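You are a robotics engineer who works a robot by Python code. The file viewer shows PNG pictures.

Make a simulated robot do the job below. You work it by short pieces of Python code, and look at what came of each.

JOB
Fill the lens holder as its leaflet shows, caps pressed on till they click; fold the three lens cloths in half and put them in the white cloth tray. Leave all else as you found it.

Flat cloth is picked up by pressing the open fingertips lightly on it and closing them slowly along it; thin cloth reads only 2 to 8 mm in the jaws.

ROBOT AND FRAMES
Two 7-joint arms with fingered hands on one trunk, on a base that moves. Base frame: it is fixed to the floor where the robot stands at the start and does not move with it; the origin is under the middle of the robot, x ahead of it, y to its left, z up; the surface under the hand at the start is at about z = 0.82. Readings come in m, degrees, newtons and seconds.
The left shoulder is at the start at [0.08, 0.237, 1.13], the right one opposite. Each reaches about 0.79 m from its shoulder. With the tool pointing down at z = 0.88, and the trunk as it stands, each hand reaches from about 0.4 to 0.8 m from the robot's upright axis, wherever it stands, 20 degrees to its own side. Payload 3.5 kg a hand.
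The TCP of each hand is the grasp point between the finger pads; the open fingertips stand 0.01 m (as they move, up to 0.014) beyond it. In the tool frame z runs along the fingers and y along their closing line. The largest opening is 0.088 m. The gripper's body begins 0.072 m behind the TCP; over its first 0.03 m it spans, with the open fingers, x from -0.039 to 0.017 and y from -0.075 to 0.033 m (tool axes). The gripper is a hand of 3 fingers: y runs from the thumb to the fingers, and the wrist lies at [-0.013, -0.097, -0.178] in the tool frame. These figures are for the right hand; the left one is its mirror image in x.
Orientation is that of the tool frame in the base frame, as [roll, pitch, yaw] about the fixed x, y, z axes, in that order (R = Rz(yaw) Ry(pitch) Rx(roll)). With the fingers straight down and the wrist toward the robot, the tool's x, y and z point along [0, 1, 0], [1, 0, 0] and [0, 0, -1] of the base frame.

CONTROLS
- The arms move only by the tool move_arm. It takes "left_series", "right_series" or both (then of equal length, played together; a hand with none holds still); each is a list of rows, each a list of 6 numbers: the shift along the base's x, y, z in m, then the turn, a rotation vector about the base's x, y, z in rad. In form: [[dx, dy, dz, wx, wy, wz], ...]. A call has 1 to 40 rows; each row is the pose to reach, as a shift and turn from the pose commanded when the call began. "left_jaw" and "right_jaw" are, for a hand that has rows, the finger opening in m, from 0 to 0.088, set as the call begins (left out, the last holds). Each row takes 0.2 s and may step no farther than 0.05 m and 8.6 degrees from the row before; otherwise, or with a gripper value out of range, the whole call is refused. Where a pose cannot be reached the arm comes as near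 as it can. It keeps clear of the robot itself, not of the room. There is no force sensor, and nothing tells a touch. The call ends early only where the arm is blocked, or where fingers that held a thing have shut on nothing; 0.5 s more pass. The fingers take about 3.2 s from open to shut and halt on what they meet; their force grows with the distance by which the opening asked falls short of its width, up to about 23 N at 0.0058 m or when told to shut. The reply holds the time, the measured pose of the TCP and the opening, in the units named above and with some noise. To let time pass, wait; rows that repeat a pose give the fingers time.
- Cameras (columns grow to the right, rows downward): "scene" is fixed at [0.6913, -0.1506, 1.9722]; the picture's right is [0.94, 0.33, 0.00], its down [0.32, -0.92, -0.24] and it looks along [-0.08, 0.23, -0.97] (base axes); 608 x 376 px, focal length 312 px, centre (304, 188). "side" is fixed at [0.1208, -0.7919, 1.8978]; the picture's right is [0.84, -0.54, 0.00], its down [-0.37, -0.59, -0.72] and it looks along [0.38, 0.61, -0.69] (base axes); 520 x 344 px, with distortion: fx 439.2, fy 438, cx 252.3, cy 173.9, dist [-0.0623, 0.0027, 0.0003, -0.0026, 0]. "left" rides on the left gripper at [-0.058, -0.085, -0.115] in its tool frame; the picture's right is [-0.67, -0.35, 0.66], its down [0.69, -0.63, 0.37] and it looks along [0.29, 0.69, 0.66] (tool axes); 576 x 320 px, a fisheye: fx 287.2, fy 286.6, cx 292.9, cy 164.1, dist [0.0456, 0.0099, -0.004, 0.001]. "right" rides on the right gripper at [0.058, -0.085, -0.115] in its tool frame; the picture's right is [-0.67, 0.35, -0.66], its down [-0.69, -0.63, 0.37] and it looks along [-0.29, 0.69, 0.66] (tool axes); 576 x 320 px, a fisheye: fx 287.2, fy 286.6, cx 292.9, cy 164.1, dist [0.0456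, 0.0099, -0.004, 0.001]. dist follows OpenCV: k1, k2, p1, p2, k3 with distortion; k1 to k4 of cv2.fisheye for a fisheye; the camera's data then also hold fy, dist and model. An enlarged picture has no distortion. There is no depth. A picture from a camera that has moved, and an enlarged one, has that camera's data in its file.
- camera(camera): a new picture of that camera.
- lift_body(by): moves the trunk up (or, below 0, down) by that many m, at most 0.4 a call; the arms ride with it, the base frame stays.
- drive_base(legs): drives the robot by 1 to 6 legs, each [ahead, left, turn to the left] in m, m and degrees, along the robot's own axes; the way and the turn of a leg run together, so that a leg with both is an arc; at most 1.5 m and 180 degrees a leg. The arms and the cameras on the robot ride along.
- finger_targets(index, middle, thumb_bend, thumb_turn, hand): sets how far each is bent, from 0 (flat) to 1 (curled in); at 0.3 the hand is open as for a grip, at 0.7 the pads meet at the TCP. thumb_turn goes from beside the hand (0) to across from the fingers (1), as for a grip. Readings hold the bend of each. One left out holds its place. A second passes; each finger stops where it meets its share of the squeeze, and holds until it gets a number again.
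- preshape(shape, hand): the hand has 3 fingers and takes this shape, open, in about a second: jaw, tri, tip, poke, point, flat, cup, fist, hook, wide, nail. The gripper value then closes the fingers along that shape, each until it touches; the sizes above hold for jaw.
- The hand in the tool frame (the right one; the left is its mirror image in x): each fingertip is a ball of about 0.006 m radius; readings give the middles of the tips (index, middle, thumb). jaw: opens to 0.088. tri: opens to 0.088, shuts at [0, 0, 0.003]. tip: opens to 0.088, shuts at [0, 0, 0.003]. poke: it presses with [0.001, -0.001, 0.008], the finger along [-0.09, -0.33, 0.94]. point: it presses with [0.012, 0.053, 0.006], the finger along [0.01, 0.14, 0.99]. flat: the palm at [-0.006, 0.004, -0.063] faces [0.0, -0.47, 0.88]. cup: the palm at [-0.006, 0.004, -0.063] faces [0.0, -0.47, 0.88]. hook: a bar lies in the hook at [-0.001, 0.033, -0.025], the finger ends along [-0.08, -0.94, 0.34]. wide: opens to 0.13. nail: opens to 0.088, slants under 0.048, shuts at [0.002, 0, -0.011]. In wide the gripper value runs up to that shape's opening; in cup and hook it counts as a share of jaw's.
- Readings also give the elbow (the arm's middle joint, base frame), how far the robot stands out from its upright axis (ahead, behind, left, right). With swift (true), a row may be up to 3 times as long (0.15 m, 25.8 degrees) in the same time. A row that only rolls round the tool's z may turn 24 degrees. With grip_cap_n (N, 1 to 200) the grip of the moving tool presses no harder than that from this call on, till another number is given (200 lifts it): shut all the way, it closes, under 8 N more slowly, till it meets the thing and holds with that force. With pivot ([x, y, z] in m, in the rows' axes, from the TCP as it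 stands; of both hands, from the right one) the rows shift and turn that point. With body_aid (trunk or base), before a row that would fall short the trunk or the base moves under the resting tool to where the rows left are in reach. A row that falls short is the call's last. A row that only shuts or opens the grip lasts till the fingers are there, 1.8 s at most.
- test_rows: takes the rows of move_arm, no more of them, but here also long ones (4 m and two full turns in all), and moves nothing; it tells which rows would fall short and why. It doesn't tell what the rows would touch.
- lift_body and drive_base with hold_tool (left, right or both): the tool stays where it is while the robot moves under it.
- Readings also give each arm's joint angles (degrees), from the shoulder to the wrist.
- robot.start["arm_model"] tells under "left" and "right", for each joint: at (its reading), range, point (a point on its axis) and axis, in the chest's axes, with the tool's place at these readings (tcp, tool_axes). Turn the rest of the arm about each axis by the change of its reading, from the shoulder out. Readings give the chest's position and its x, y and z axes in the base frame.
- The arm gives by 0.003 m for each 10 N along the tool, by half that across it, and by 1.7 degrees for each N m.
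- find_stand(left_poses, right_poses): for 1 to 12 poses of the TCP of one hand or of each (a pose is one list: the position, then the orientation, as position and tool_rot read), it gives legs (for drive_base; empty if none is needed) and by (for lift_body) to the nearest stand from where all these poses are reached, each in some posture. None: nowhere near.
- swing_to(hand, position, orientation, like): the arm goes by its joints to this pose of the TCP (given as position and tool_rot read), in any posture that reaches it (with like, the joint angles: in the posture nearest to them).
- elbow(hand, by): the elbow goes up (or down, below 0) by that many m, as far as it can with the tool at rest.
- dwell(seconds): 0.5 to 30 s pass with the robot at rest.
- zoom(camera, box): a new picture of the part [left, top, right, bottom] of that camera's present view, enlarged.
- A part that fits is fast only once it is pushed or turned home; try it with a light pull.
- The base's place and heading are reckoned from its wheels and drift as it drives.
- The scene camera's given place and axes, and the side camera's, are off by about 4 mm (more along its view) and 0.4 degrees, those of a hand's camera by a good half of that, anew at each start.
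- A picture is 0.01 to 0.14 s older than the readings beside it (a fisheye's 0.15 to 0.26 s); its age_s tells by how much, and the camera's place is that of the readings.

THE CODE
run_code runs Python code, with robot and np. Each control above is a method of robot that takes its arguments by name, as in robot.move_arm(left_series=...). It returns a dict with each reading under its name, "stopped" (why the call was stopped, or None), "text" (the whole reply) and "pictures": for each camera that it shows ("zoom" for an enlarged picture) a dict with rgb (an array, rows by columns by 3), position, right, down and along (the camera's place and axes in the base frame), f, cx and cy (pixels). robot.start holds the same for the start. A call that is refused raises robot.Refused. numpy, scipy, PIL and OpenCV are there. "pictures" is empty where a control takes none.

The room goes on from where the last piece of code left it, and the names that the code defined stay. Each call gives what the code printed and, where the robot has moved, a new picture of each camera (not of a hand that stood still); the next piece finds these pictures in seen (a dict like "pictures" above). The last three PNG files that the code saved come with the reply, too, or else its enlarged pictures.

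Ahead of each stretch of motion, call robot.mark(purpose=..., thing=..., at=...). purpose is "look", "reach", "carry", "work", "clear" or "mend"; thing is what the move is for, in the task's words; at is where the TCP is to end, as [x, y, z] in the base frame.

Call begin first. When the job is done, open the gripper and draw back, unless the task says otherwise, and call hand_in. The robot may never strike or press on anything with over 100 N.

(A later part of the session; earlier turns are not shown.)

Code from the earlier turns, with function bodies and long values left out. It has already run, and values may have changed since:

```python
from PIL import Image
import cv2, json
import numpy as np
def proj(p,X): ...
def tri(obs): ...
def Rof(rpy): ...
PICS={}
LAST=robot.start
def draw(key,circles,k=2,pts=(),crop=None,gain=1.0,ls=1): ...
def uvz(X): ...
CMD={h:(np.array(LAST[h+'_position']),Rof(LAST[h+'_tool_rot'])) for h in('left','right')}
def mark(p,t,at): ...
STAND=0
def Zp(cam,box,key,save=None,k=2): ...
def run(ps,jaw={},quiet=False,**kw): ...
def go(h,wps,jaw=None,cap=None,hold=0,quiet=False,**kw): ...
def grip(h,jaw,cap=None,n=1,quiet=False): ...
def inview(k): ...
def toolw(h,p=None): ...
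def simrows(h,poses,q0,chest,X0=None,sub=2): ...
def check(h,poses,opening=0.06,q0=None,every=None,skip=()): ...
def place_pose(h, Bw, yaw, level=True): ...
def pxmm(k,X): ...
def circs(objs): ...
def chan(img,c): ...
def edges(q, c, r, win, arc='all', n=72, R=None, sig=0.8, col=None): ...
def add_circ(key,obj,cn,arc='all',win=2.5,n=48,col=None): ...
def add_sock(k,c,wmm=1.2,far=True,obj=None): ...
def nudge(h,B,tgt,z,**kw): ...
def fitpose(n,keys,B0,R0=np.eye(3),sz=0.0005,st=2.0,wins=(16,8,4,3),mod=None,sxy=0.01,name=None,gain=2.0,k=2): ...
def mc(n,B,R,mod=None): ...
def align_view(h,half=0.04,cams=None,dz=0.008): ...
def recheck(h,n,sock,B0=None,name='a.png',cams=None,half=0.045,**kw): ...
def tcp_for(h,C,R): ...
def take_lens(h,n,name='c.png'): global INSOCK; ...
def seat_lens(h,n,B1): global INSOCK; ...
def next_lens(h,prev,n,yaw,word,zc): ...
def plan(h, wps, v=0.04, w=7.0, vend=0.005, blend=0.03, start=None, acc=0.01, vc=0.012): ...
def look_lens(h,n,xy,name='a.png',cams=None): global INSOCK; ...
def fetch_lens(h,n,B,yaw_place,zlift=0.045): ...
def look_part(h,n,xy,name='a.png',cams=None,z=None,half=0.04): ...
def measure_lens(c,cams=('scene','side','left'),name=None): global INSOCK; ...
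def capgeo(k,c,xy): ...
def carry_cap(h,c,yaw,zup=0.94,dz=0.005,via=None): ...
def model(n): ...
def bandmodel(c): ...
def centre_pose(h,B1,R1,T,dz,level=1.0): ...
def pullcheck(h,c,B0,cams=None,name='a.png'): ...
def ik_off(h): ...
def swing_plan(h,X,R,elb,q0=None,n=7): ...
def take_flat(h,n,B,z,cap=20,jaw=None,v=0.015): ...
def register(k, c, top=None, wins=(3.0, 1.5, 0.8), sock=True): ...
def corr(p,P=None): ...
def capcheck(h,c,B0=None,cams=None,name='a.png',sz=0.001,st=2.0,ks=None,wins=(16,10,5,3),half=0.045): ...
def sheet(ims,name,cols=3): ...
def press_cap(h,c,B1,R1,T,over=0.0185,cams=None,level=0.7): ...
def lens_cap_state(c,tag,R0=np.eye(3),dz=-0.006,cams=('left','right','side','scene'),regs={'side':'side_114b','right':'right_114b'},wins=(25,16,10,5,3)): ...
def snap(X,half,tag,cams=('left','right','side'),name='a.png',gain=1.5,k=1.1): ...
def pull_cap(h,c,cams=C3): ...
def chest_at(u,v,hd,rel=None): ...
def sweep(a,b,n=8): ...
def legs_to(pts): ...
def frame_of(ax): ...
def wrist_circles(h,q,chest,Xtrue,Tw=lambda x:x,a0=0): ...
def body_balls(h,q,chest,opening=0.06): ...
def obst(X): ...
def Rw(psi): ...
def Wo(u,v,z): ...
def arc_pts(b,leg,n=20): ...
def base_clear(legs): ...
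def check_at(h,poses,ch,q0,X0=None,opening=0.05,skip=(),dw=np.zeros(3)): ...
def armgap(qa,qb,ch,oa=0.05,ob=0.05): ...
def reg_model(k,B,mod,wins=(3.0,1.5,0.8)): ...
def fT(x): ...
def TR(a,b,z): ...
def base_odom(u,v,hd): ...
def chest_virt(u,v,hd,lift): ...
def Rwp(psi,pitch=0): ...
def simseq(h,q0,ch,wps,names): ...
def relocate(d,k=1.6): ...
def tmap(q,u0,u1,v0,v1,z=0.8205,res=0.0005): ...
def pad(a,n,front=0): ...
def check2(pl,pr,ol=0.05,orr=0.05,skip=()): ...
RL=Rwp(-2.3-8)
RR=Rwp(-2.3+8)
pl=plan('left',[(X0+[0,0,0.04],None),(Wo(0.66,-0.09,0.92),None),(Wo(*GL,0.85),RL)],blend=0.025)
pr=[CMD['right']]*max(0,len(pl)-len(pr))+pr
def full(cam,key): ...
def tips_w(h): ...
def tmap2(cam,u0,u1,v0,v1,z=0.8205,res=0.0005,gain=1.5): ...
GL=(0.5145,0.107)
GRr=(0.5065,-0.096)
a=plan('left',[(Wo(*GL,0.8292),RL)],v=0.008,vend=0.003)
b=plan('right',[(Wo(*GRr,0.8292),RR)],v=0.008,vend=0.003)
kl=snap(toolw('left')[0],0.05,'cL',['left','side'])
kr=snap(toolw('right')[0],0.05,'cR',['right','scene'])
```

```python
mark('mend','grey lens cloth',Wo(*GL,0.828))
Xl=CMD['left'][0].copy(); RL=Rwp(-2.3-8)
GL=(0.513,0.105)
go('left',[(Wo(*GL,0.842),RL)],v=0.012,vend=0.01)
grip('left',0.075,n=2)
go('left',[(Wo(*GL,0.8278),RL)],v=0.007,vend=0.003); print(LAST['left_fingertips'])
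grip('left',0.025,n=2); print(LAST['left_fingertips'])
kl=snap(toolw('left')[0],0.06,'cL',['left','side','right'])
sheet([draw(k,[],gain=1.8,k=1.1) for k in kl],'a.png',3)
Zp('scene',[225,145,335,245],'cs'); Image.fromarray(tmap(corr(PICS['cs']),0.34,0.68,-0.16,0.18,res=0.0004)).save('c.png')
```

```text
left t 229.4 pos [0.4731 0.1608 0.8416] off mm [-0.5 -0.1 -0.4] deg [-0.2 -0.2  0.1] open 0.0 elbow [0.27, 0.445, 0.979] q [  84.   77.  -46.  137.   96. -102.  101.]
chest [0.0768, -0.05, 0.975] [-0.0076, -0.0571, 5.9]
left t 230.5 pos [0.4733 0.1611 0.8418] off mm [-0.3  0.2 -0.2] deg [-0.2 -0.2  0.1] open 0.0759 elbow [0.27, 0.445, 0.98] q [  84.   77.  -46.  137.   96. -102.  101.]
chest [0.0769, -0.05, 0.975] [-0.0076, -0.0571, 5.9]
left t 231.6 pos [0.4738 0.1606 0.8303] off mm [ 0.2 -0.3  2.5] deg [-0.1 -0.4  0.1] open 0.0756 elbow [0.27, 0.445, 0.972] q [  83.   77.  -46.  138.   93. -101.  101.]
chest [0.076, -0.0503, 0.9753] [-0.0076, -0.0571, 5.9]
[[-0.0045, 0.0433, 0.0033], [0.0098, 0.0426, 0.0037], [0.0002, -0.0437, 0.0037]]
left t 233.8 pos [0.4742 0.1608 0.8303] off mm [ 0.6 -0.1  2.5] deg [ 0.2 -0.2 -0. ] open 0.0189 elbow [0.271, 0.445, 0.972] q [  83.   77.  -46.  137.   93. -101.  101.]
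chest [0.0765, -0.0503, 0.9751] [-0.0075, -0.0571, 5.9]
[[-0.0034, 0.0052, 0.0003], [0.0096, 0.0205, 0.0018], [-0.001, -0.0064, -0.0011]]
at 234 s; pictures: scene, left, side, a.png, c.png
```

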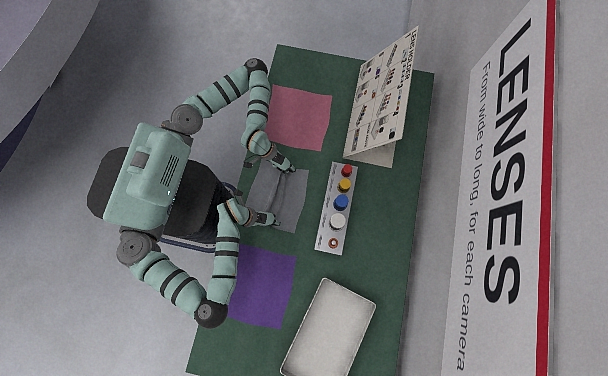

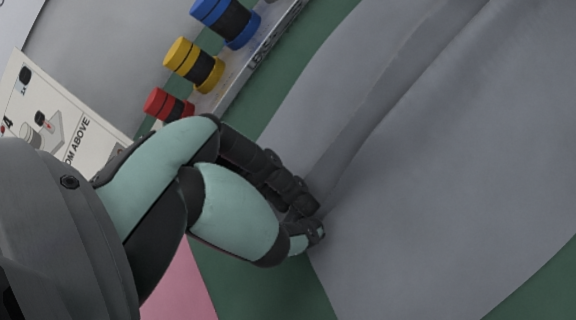

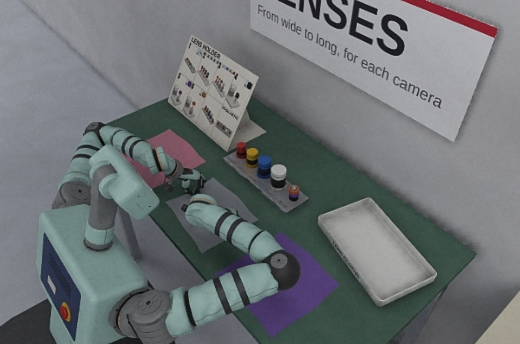

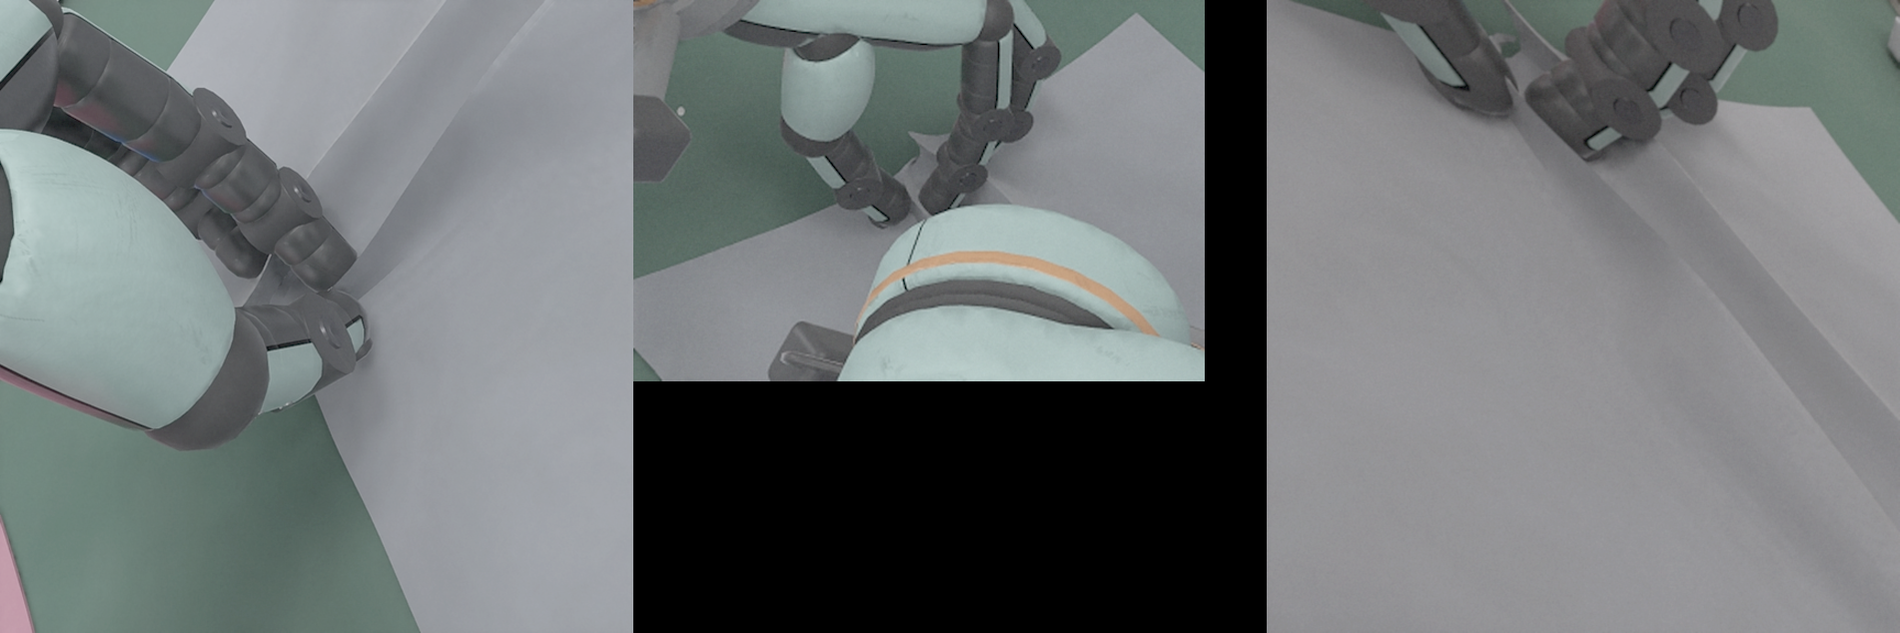

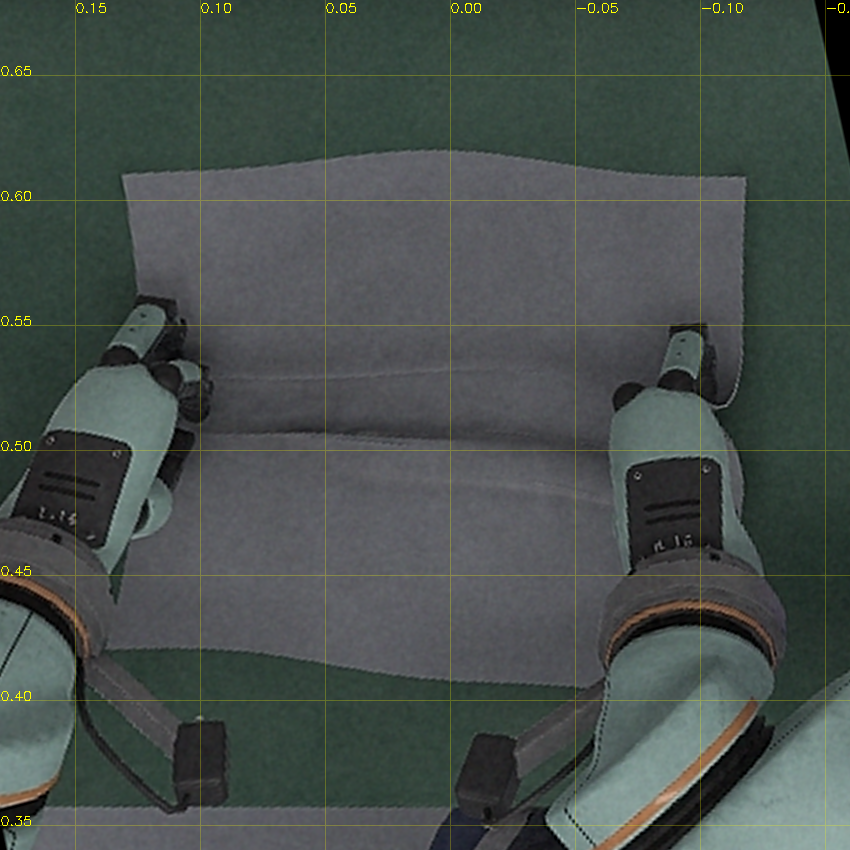

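```python
XL=toolw('left')[0]; XR=toolw('right')[0]
a=snap(XL,0.035,'dL',['left','right','side']); b=snap(XR,0.035,'dR',['right','left','scene'])
sheet([draw(k,[],gain=1.8,k=1.1) for k in a],'a.png',3); sheet([draw(k,[],gain=1.8,k=1.1) for k in b],'b.png',3)
print(LAST['left_bend'],LAST['right_bend'],LAST['right_fingertips'])
```

```text
out of view right right_dL [ 68.4056 -54.208 ]
[0.71, 0.59, 0.64, 1.0] [0.74, 0.6, 0.76, 1.0] [[0.0047, -0.0036, -0.0001], [-0.0097, 0.017, 0.0018], [-0.0016, 0.0084, -0.0042]]
at 234 s; pictures: a.png, b.png
```

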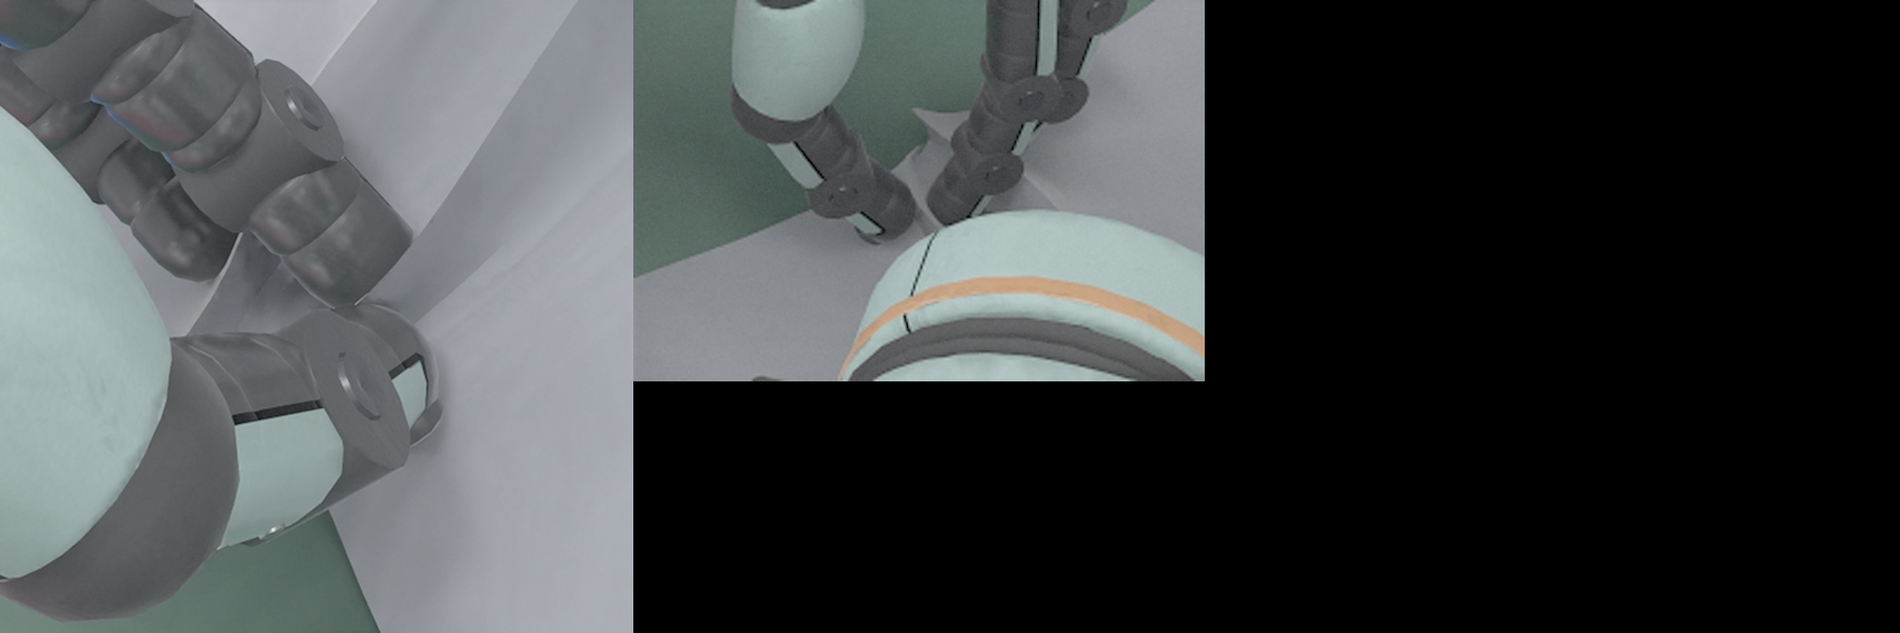

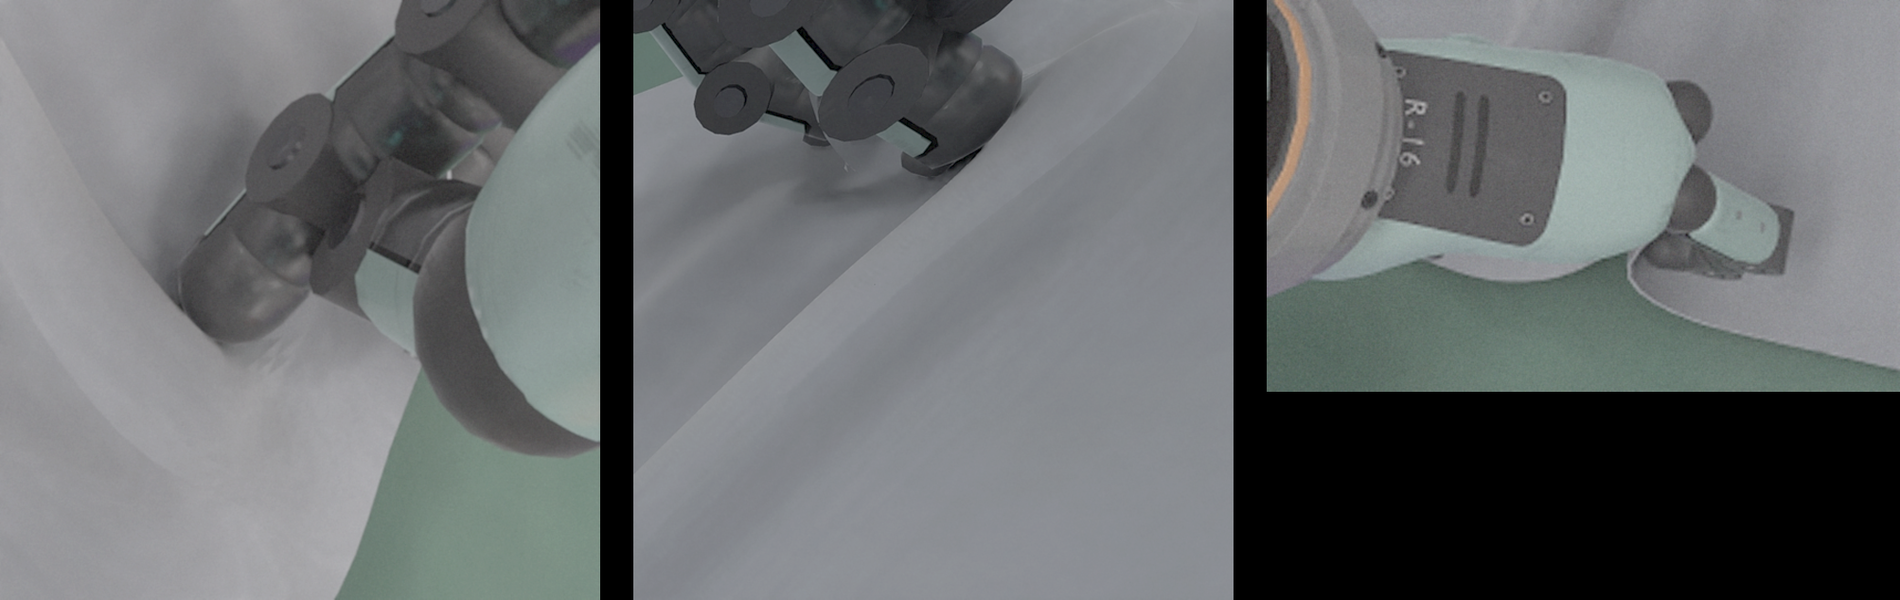

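```python
try: grip('left',0.0,cap=12,n=1)
except RuntimeError: pass
print(LAST['left_fingertips'],LAST['left_bend'])
a=snap(XL,0.04,'dL',['left','side']); Zp('right',[0,0,140,110],'dLr')
sheet([draw(k,[],gain=1.8,k=1.1) for k in a+['dLr']],'a.png',3)
```

```text
left t 235.2 pos [0.4741 0.1605 0.83  ] off mm [ 0.5 -0.4  2.2] deg [ 0.1 -0.1  0.1] open 0.0123 elbow [0.271, 0.445, 0.972] q [  83.   77.  -46.  137.   93. -101.  101.]
chest [0.0766, -0.0503, 0.9751] [-0.0076, -0.0571, 5.9]
[[-0.004, 0.0034, 0.0021], [0.0096, 0.0177, 0.0019], [-0.0002, -0.0086, 0.002]] [0.71, 0.62, 0.65, 1.0]
at 235 s; pictures: scene, left, side, a.png
```

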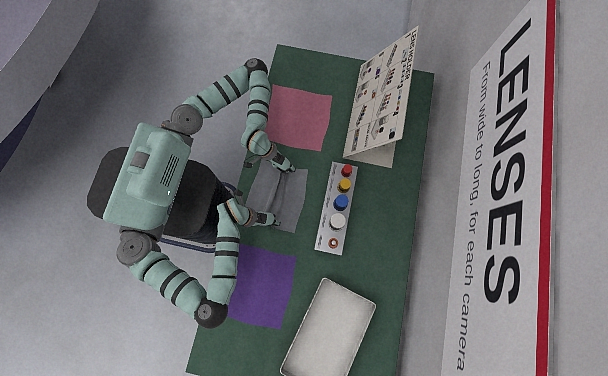

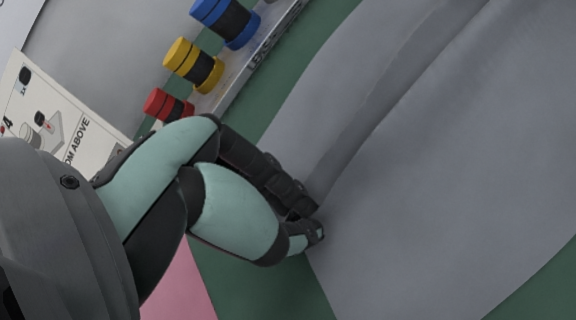

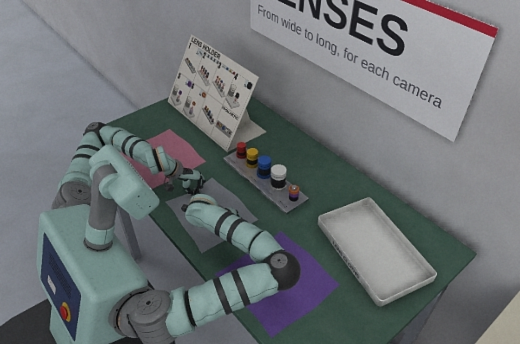

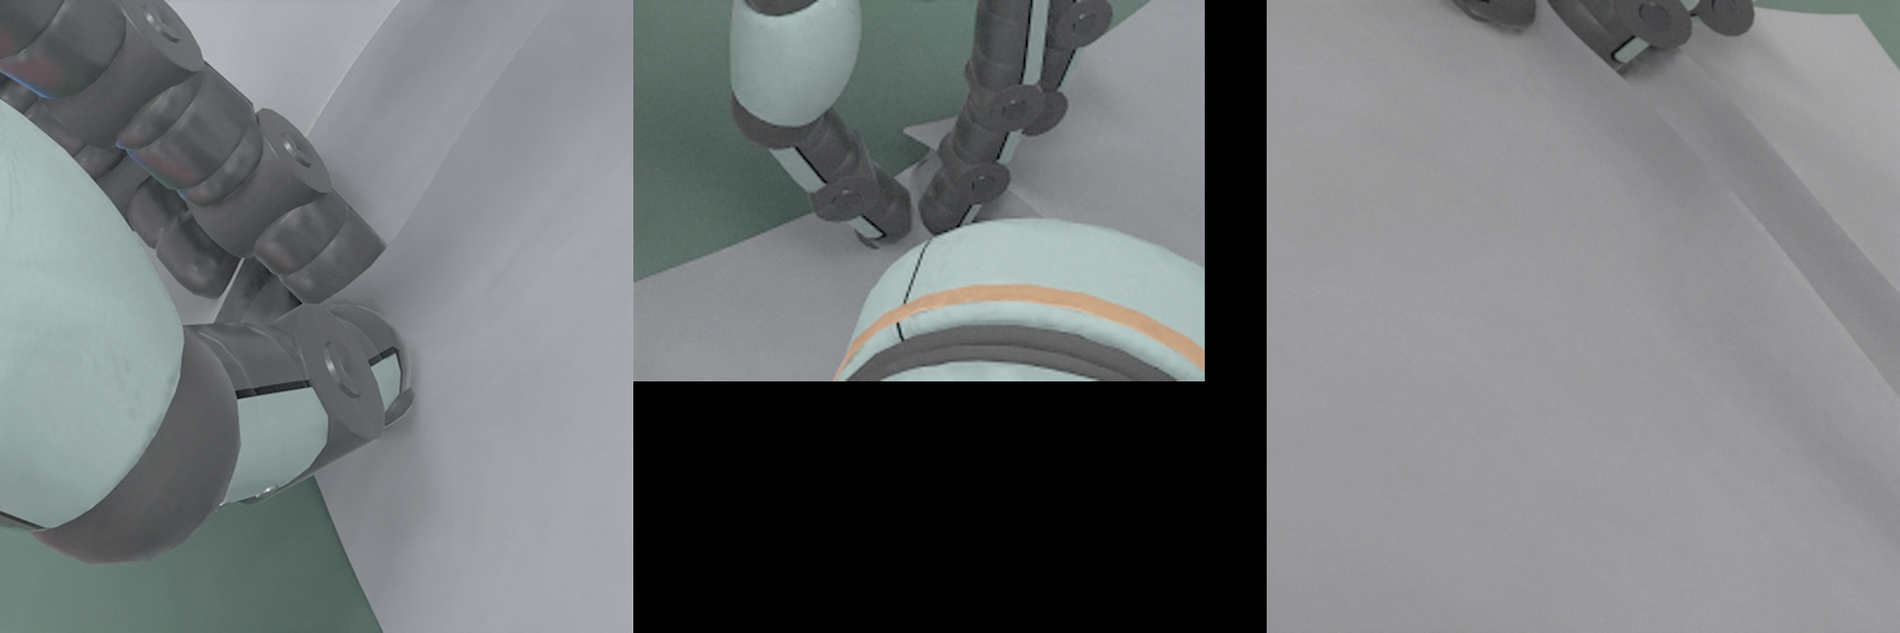

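```python
mark('work','grey lens cloth',CMD['left'][0]+[0,0,0.13])
a=plan('left',[([*CMD['left'][0][:2],0.86],None)],v=0.006,vend=0.006); b=plan('right',[([*CMD['right'][0][:2],0.86],None)],v=0.006,vend=0.006)
try: run({'left':a+[a[-1]],'right':b+[b[-1]]})
except RuntimeError: pass
print(LAST['left_fingertips'],LAST['right_fingertips'])
XL=toolw('left')[0]; XR=toolw('right')[0]
a=snap(XL,0.06,'dL',['left']); b=snap(XR,0.06,'dR',['right']); Zp('side',[150,160,270,265],'cd')
sheet([draw(k,[],gain=1.8,k=1.1) for k in a+b+['cd']],'a.png',3)
```

```text
left t 237.2 pos [0.4741 0.1609 0.86  ] off mm [ 0.5 -0.   0. ] deg [ 0.1  0.1 -0. ] open 0.0021 elbow [0.272, 0.444, 0.991] q [  88.   78.  -46.  136.  100. -103.  101.]
right t 237.2 pos [ 0.4872 -0.0385  0.8602] off mm [ 0.1 -0.2  0.2] deg [0. 0. 0.] open 0.0042 elbow [0.443, -0.354, 1.053] q [ 118.   53.  -74.  127.  102. -109.  131.]
chest [0.0769, -0.0501, 0.975] [-0.0076, -0.0571, 5.9]
[[-0.003, -0.0005, 0.0023], [0.0093, 0.0112, 0.0022], [0.0061, -0.0037, 0.0004]] [[0.0047, -0.0036, -0.0001], [-0.0097, 0.017, 0.0018], [-0.0016, 0.0084, -0.0042]]
at 238 s; pictures: scene, right, left, side, a.png
```

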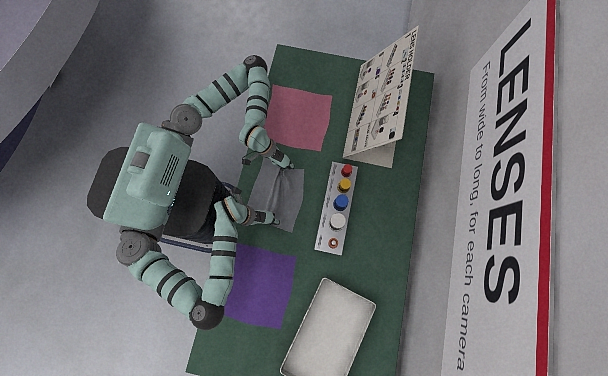

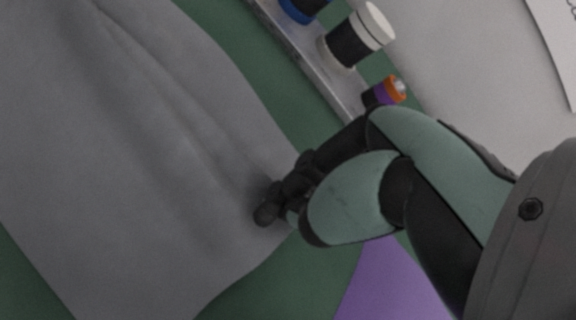

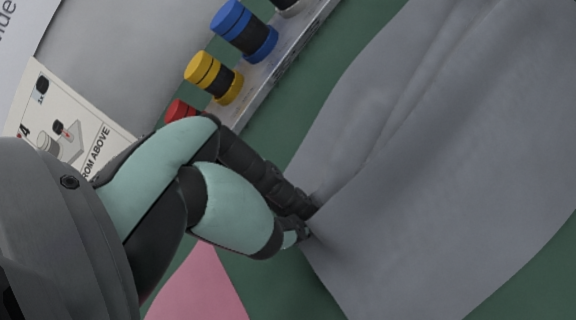

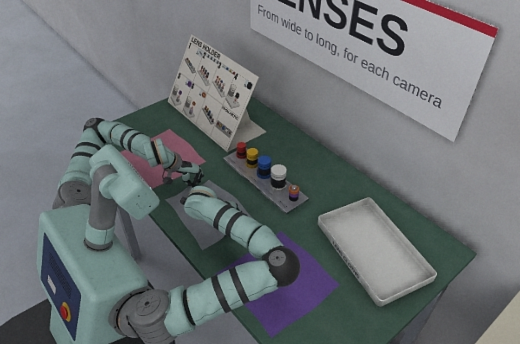

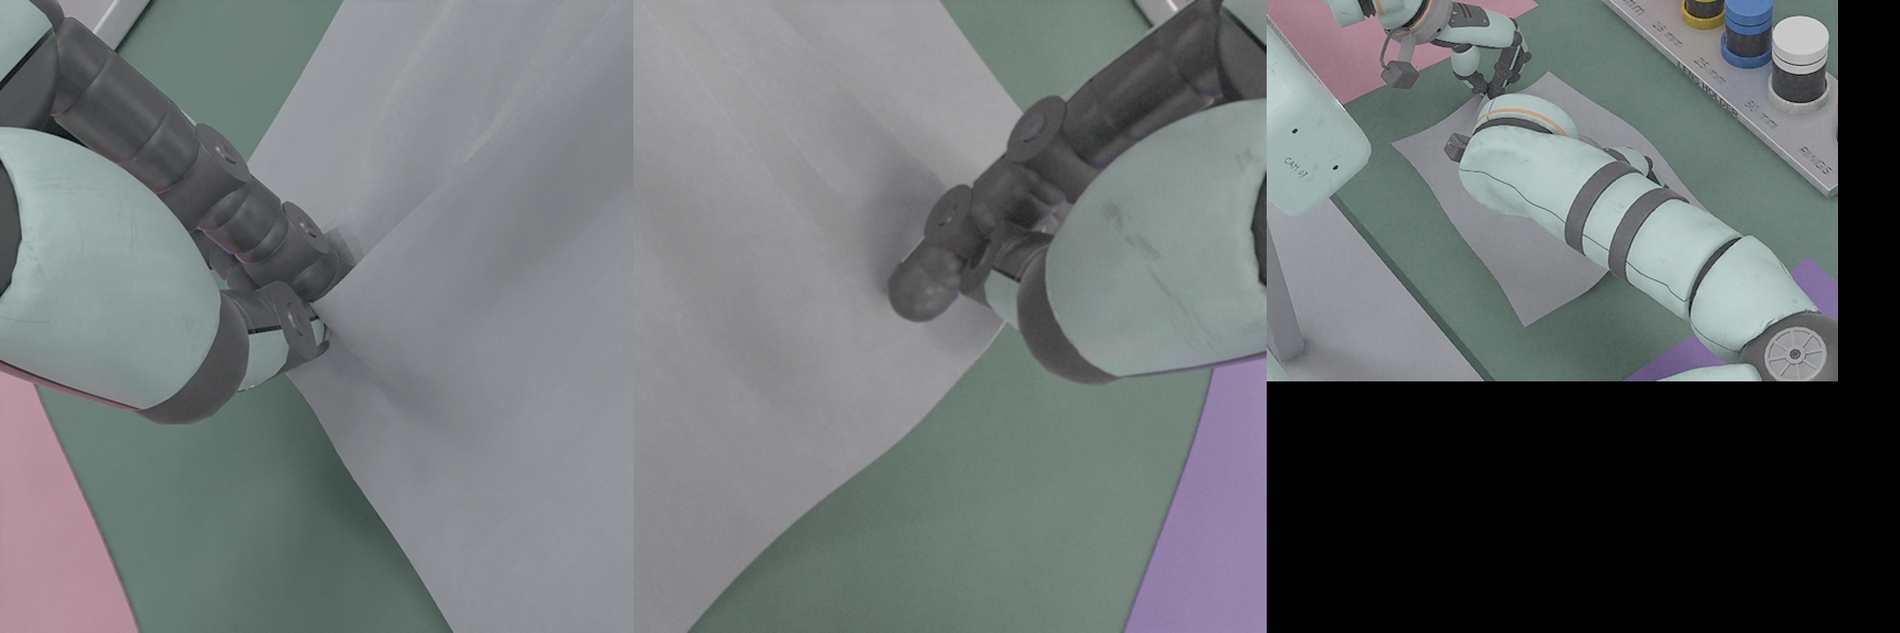

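```python
a=plan('left',[([*CMD['left'][0][:2],0.965],None)],v=0.012,vend=0.006); b=plan('right',[([*CMD['right'][0][:2],0.965],None)],v=0.012,vend=0.006)
check2(a,b,0.01,0.01)
try: run({'left':a+[a[-1]],'right':b+[b[-1]]})
except RuntimeError: pass
print(LAST['left_fingertips'],LAST['right_fingertips'])
Zp('side',[140,130,290,275],'cd'); Zp('scene',[215,135,345,255],'cs')
sheet([draw(k,[],gain=1.6,k=1.6) for k in ['cd','cs']],'a.png',2)
```

```text
left end [ 106.   79.  -44.  127.  122. -113.  101.] {}
right end [ 131.   56.  -69.  119.  120. -113.  124.] {}
max j4 136.0 126.0 max j7 101.0 130.0 gap (0.061, 'cam', 'cam', 0)
every row is in reach
left t 240.6 pos [0.4735 0.1605 0.9648] off mm [-0.1 -0.4 -0.2] deg [ 0.2  0.1 -0. ] open 0.0018 elbow [0.275, 0.431, 1.05] q [ 106.   79.  -45.  128.  121. -112.  100.]
right t 240.6 pos [ 0.4872 -0.0382  0.9645] off mm [ 0.1  0.1 -0.5] deg [ 0.1  0.  -0. ] open 0.0042 elbow [0.42, -0.355, 1.114] q [ 130.   56.  -69.  119.  119. -113.  124.]
chest [0.0763, -0.0501, 0.9762] [-0.0076, -0.0571, 5.9]
[[-0.004, -0.0001, 0.0024], [0.0093, 0.0112, 0.0022], [0.0061, -0.0037, 0.0004]] [[0.0058, -0.0041, 0.0007], [-0.0097, 0.017, 0.0018], [-0.0016, 0.0084, -0.0042]]
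at 241 s; pictures: scene, right, left, side, a.png
```

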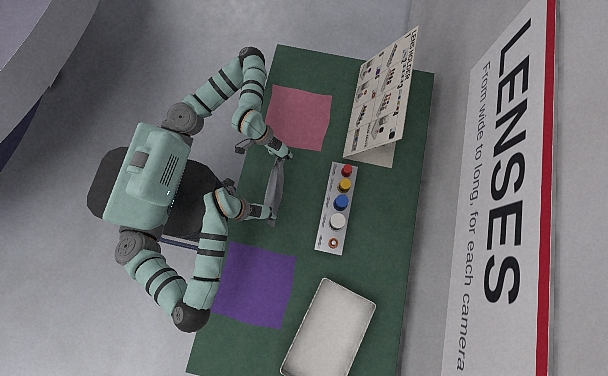

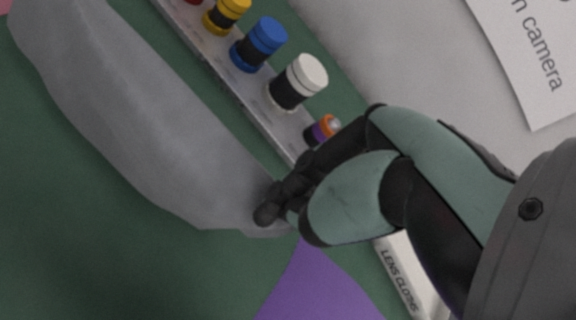

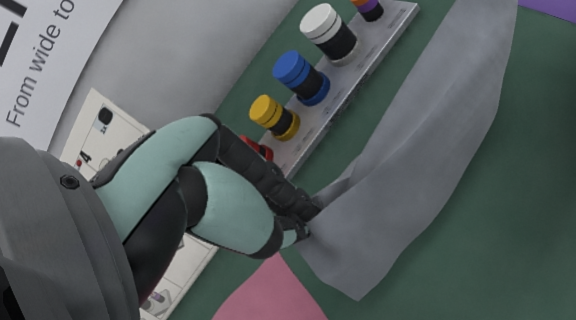

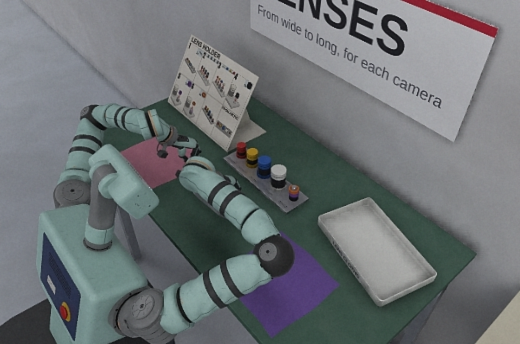

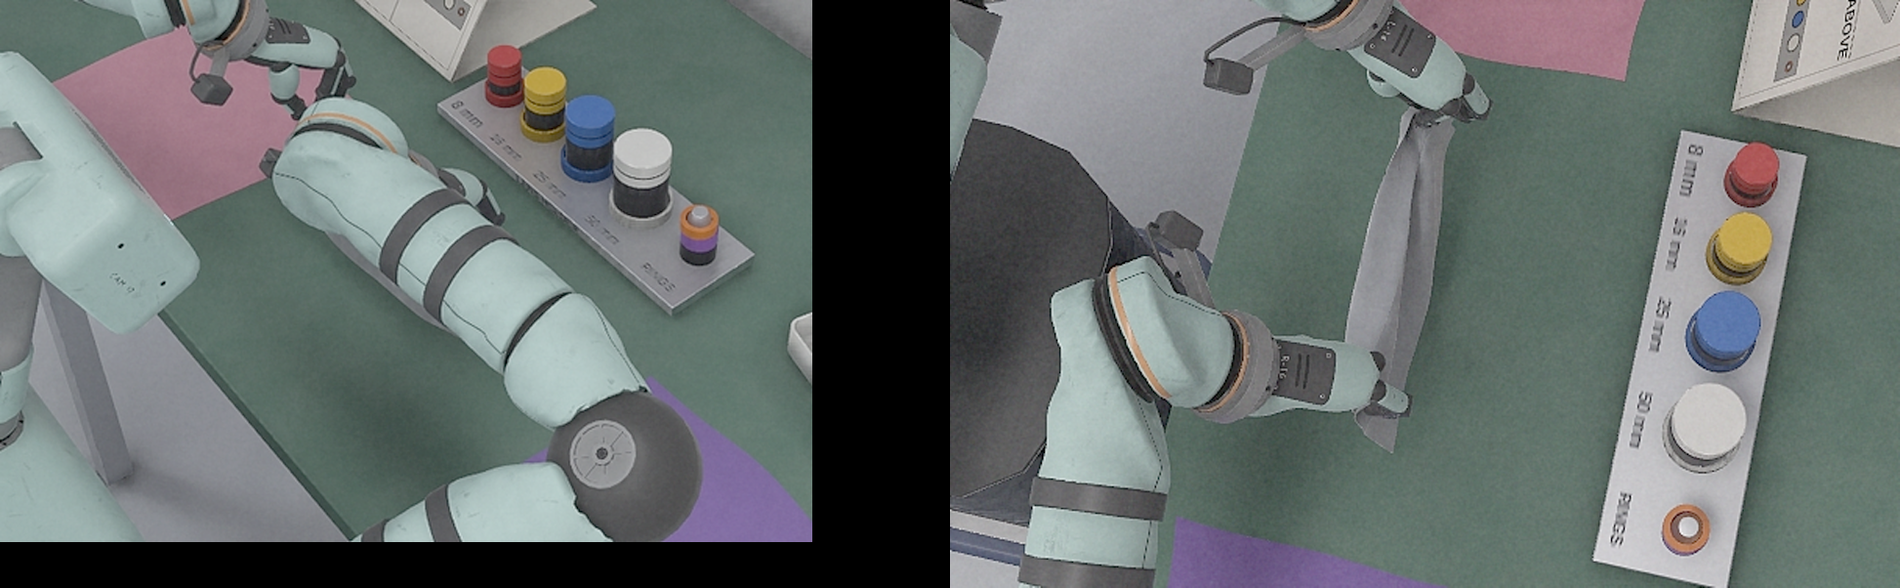

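```python
def vmap(q,A,B,z0,z1,res=0.0004,ext=0.06,off=0.0):
    # picture of the upright plane through A and B (A on the left)
    A=np.array(A,float); B=np.array(B,float); e=(B-A)*[1,1,0]; L=np.linalg.norm(e); e/=L; n=np.array([-e[1],e[0],0])
    ss=np.arange(-ext,L+ext,res); zs=np.arange(z1,z0,-res); ZZ,SS=np.meshgrid(zs,ss,indexing='ij')
    P=A*[1,1,0]+n*off+SS.ravel()[:,None]*e+ZZ.ravel()[:,None]*[0,0,1.]
    uv=proj(q,P).astype(np.float32); im=cv2.remap(q['rgb'],uv[:,0].reshape(SS.shape)-.5,uv[:,1].reshape(SS.shape)-.5,cv2.INTER_CUBIC)
    im=(255*(im/255.)**(1/1.7)).astype(np.uint8)
    for z in np.arange(np.ceil(z0/.02)*.02,z1,.02):
        r=int((z1-z)/res); cv2.line(im,(0,r),(25,r),(255,255,0),1); cv2.putText(im,'%.2f'%z,(26,r+4),0,0.4,(255,255,0),1)
    return im
XL=toolw('left')[0]; XR=toolw('right')[0]
Image.fromarray(np.hstack([vmap(full(c,'vm'+c),XL,XR,0.80,1.0) for c in('left','right')])).save('a.png')
Zp('left',[280,60,576,320],'hl'); Zp('right',[0,0,320,260],'hr')
sheet([draw(k,[],gain=1.7,k=1.6) for k in ['hl','hr']],'b.png',2)
print(uvz(XL),uvz(XR))
```

```text
[0.5129 0.1046 0.9648] [ 0.506  -0.0945  0.9645]
at 242 s; pictures: a.png, b.png
```

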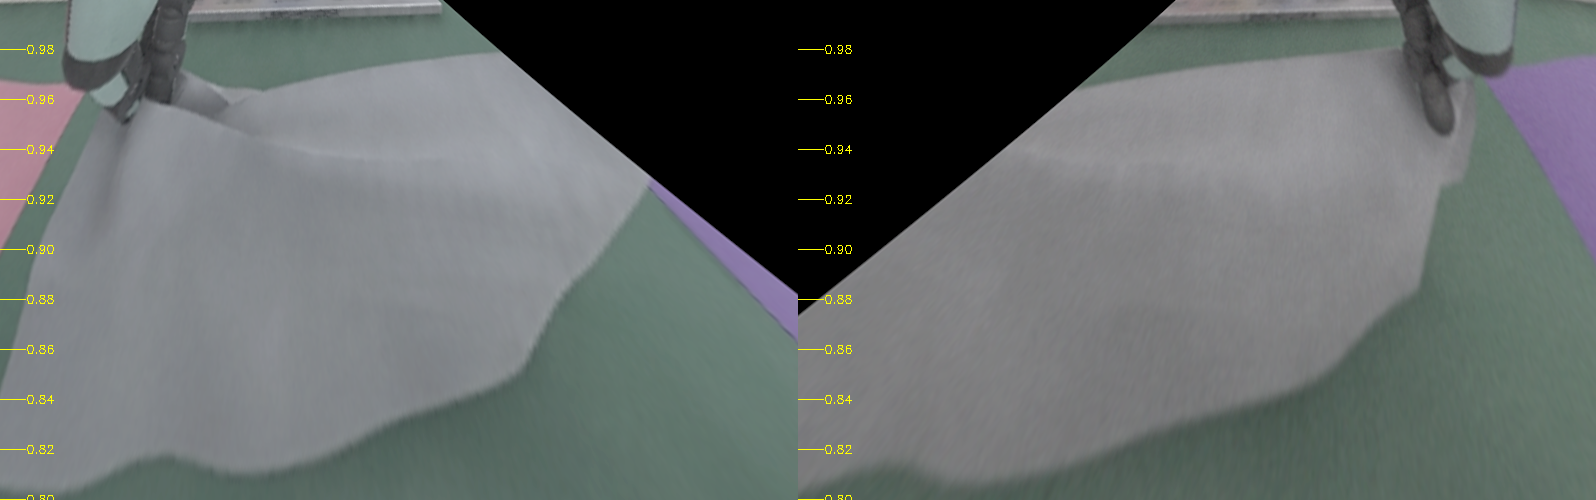

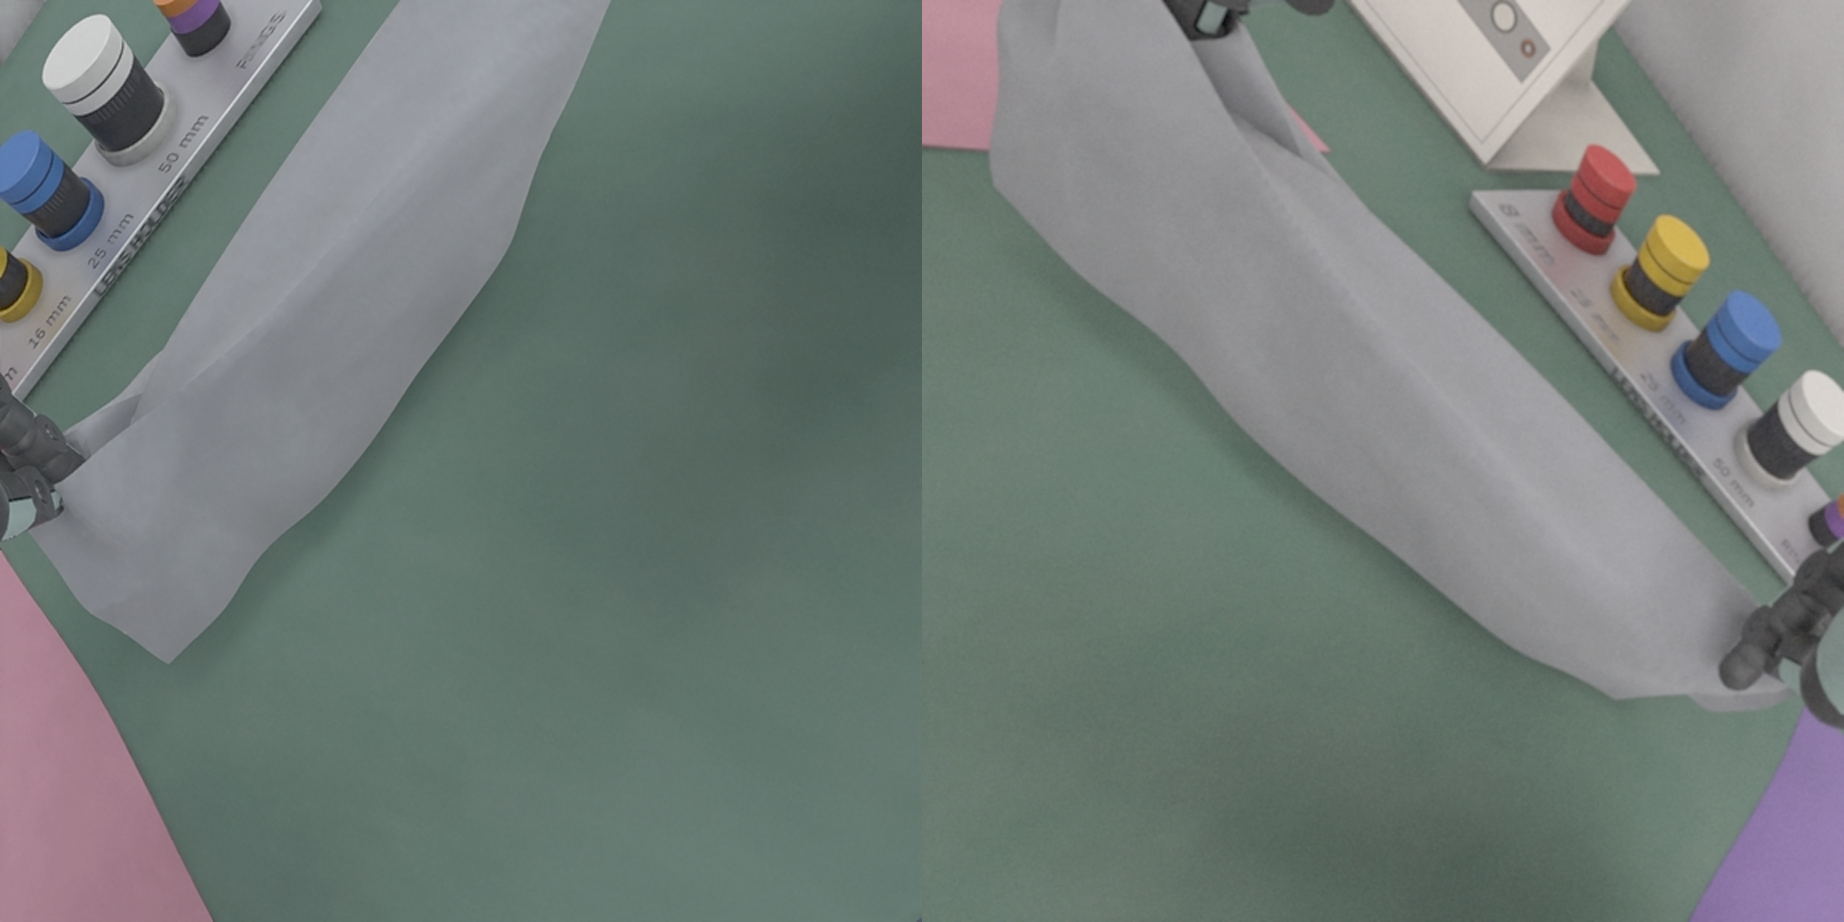

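```python
def T3(obs): 
    X,e=tri([(corr(PICS[k]),np.array(uv)) for k,uv in obs]); return np.round(uvz(X),3),e
print(T3([('hl',(168/1.6,663/1.6)),('hr',((993-922)/1.6,183/1.6))]))
print(T3([('hl',(510/1.6,245/1.6)),('hr',((1520-922)/1.6,652/1.6))]))
print(T3([('cs',((1392-950)/1.6,452/1.6)),('hr',((1720-922)/1.6,712/1.6))]))
Zp('scene',[255,150,300,240],'cs2'); Image.fromarray(draw('cs2',[],gain=1.6,k=3)).save('a.png'); print(PICS['cs2']['rgb'].shape)
Zp('side',[170,170,250,240],'cd2'); Image.fromarray(draw('cd2',[],gain=1.6,k=2)).save('b.png')
```

```text
(array([0.493, 0.149, 0.87 ]), [0.0001, 0.0001])
(array([ 0.51 , -0.046,  0.846]), [0.0003, 0.0003])
(array([ 0.528, -0.116,  0.898]), [0.0011, 0.0011])
(376, 608, 3)
at 242 s; pictures: a.png, b.png
```

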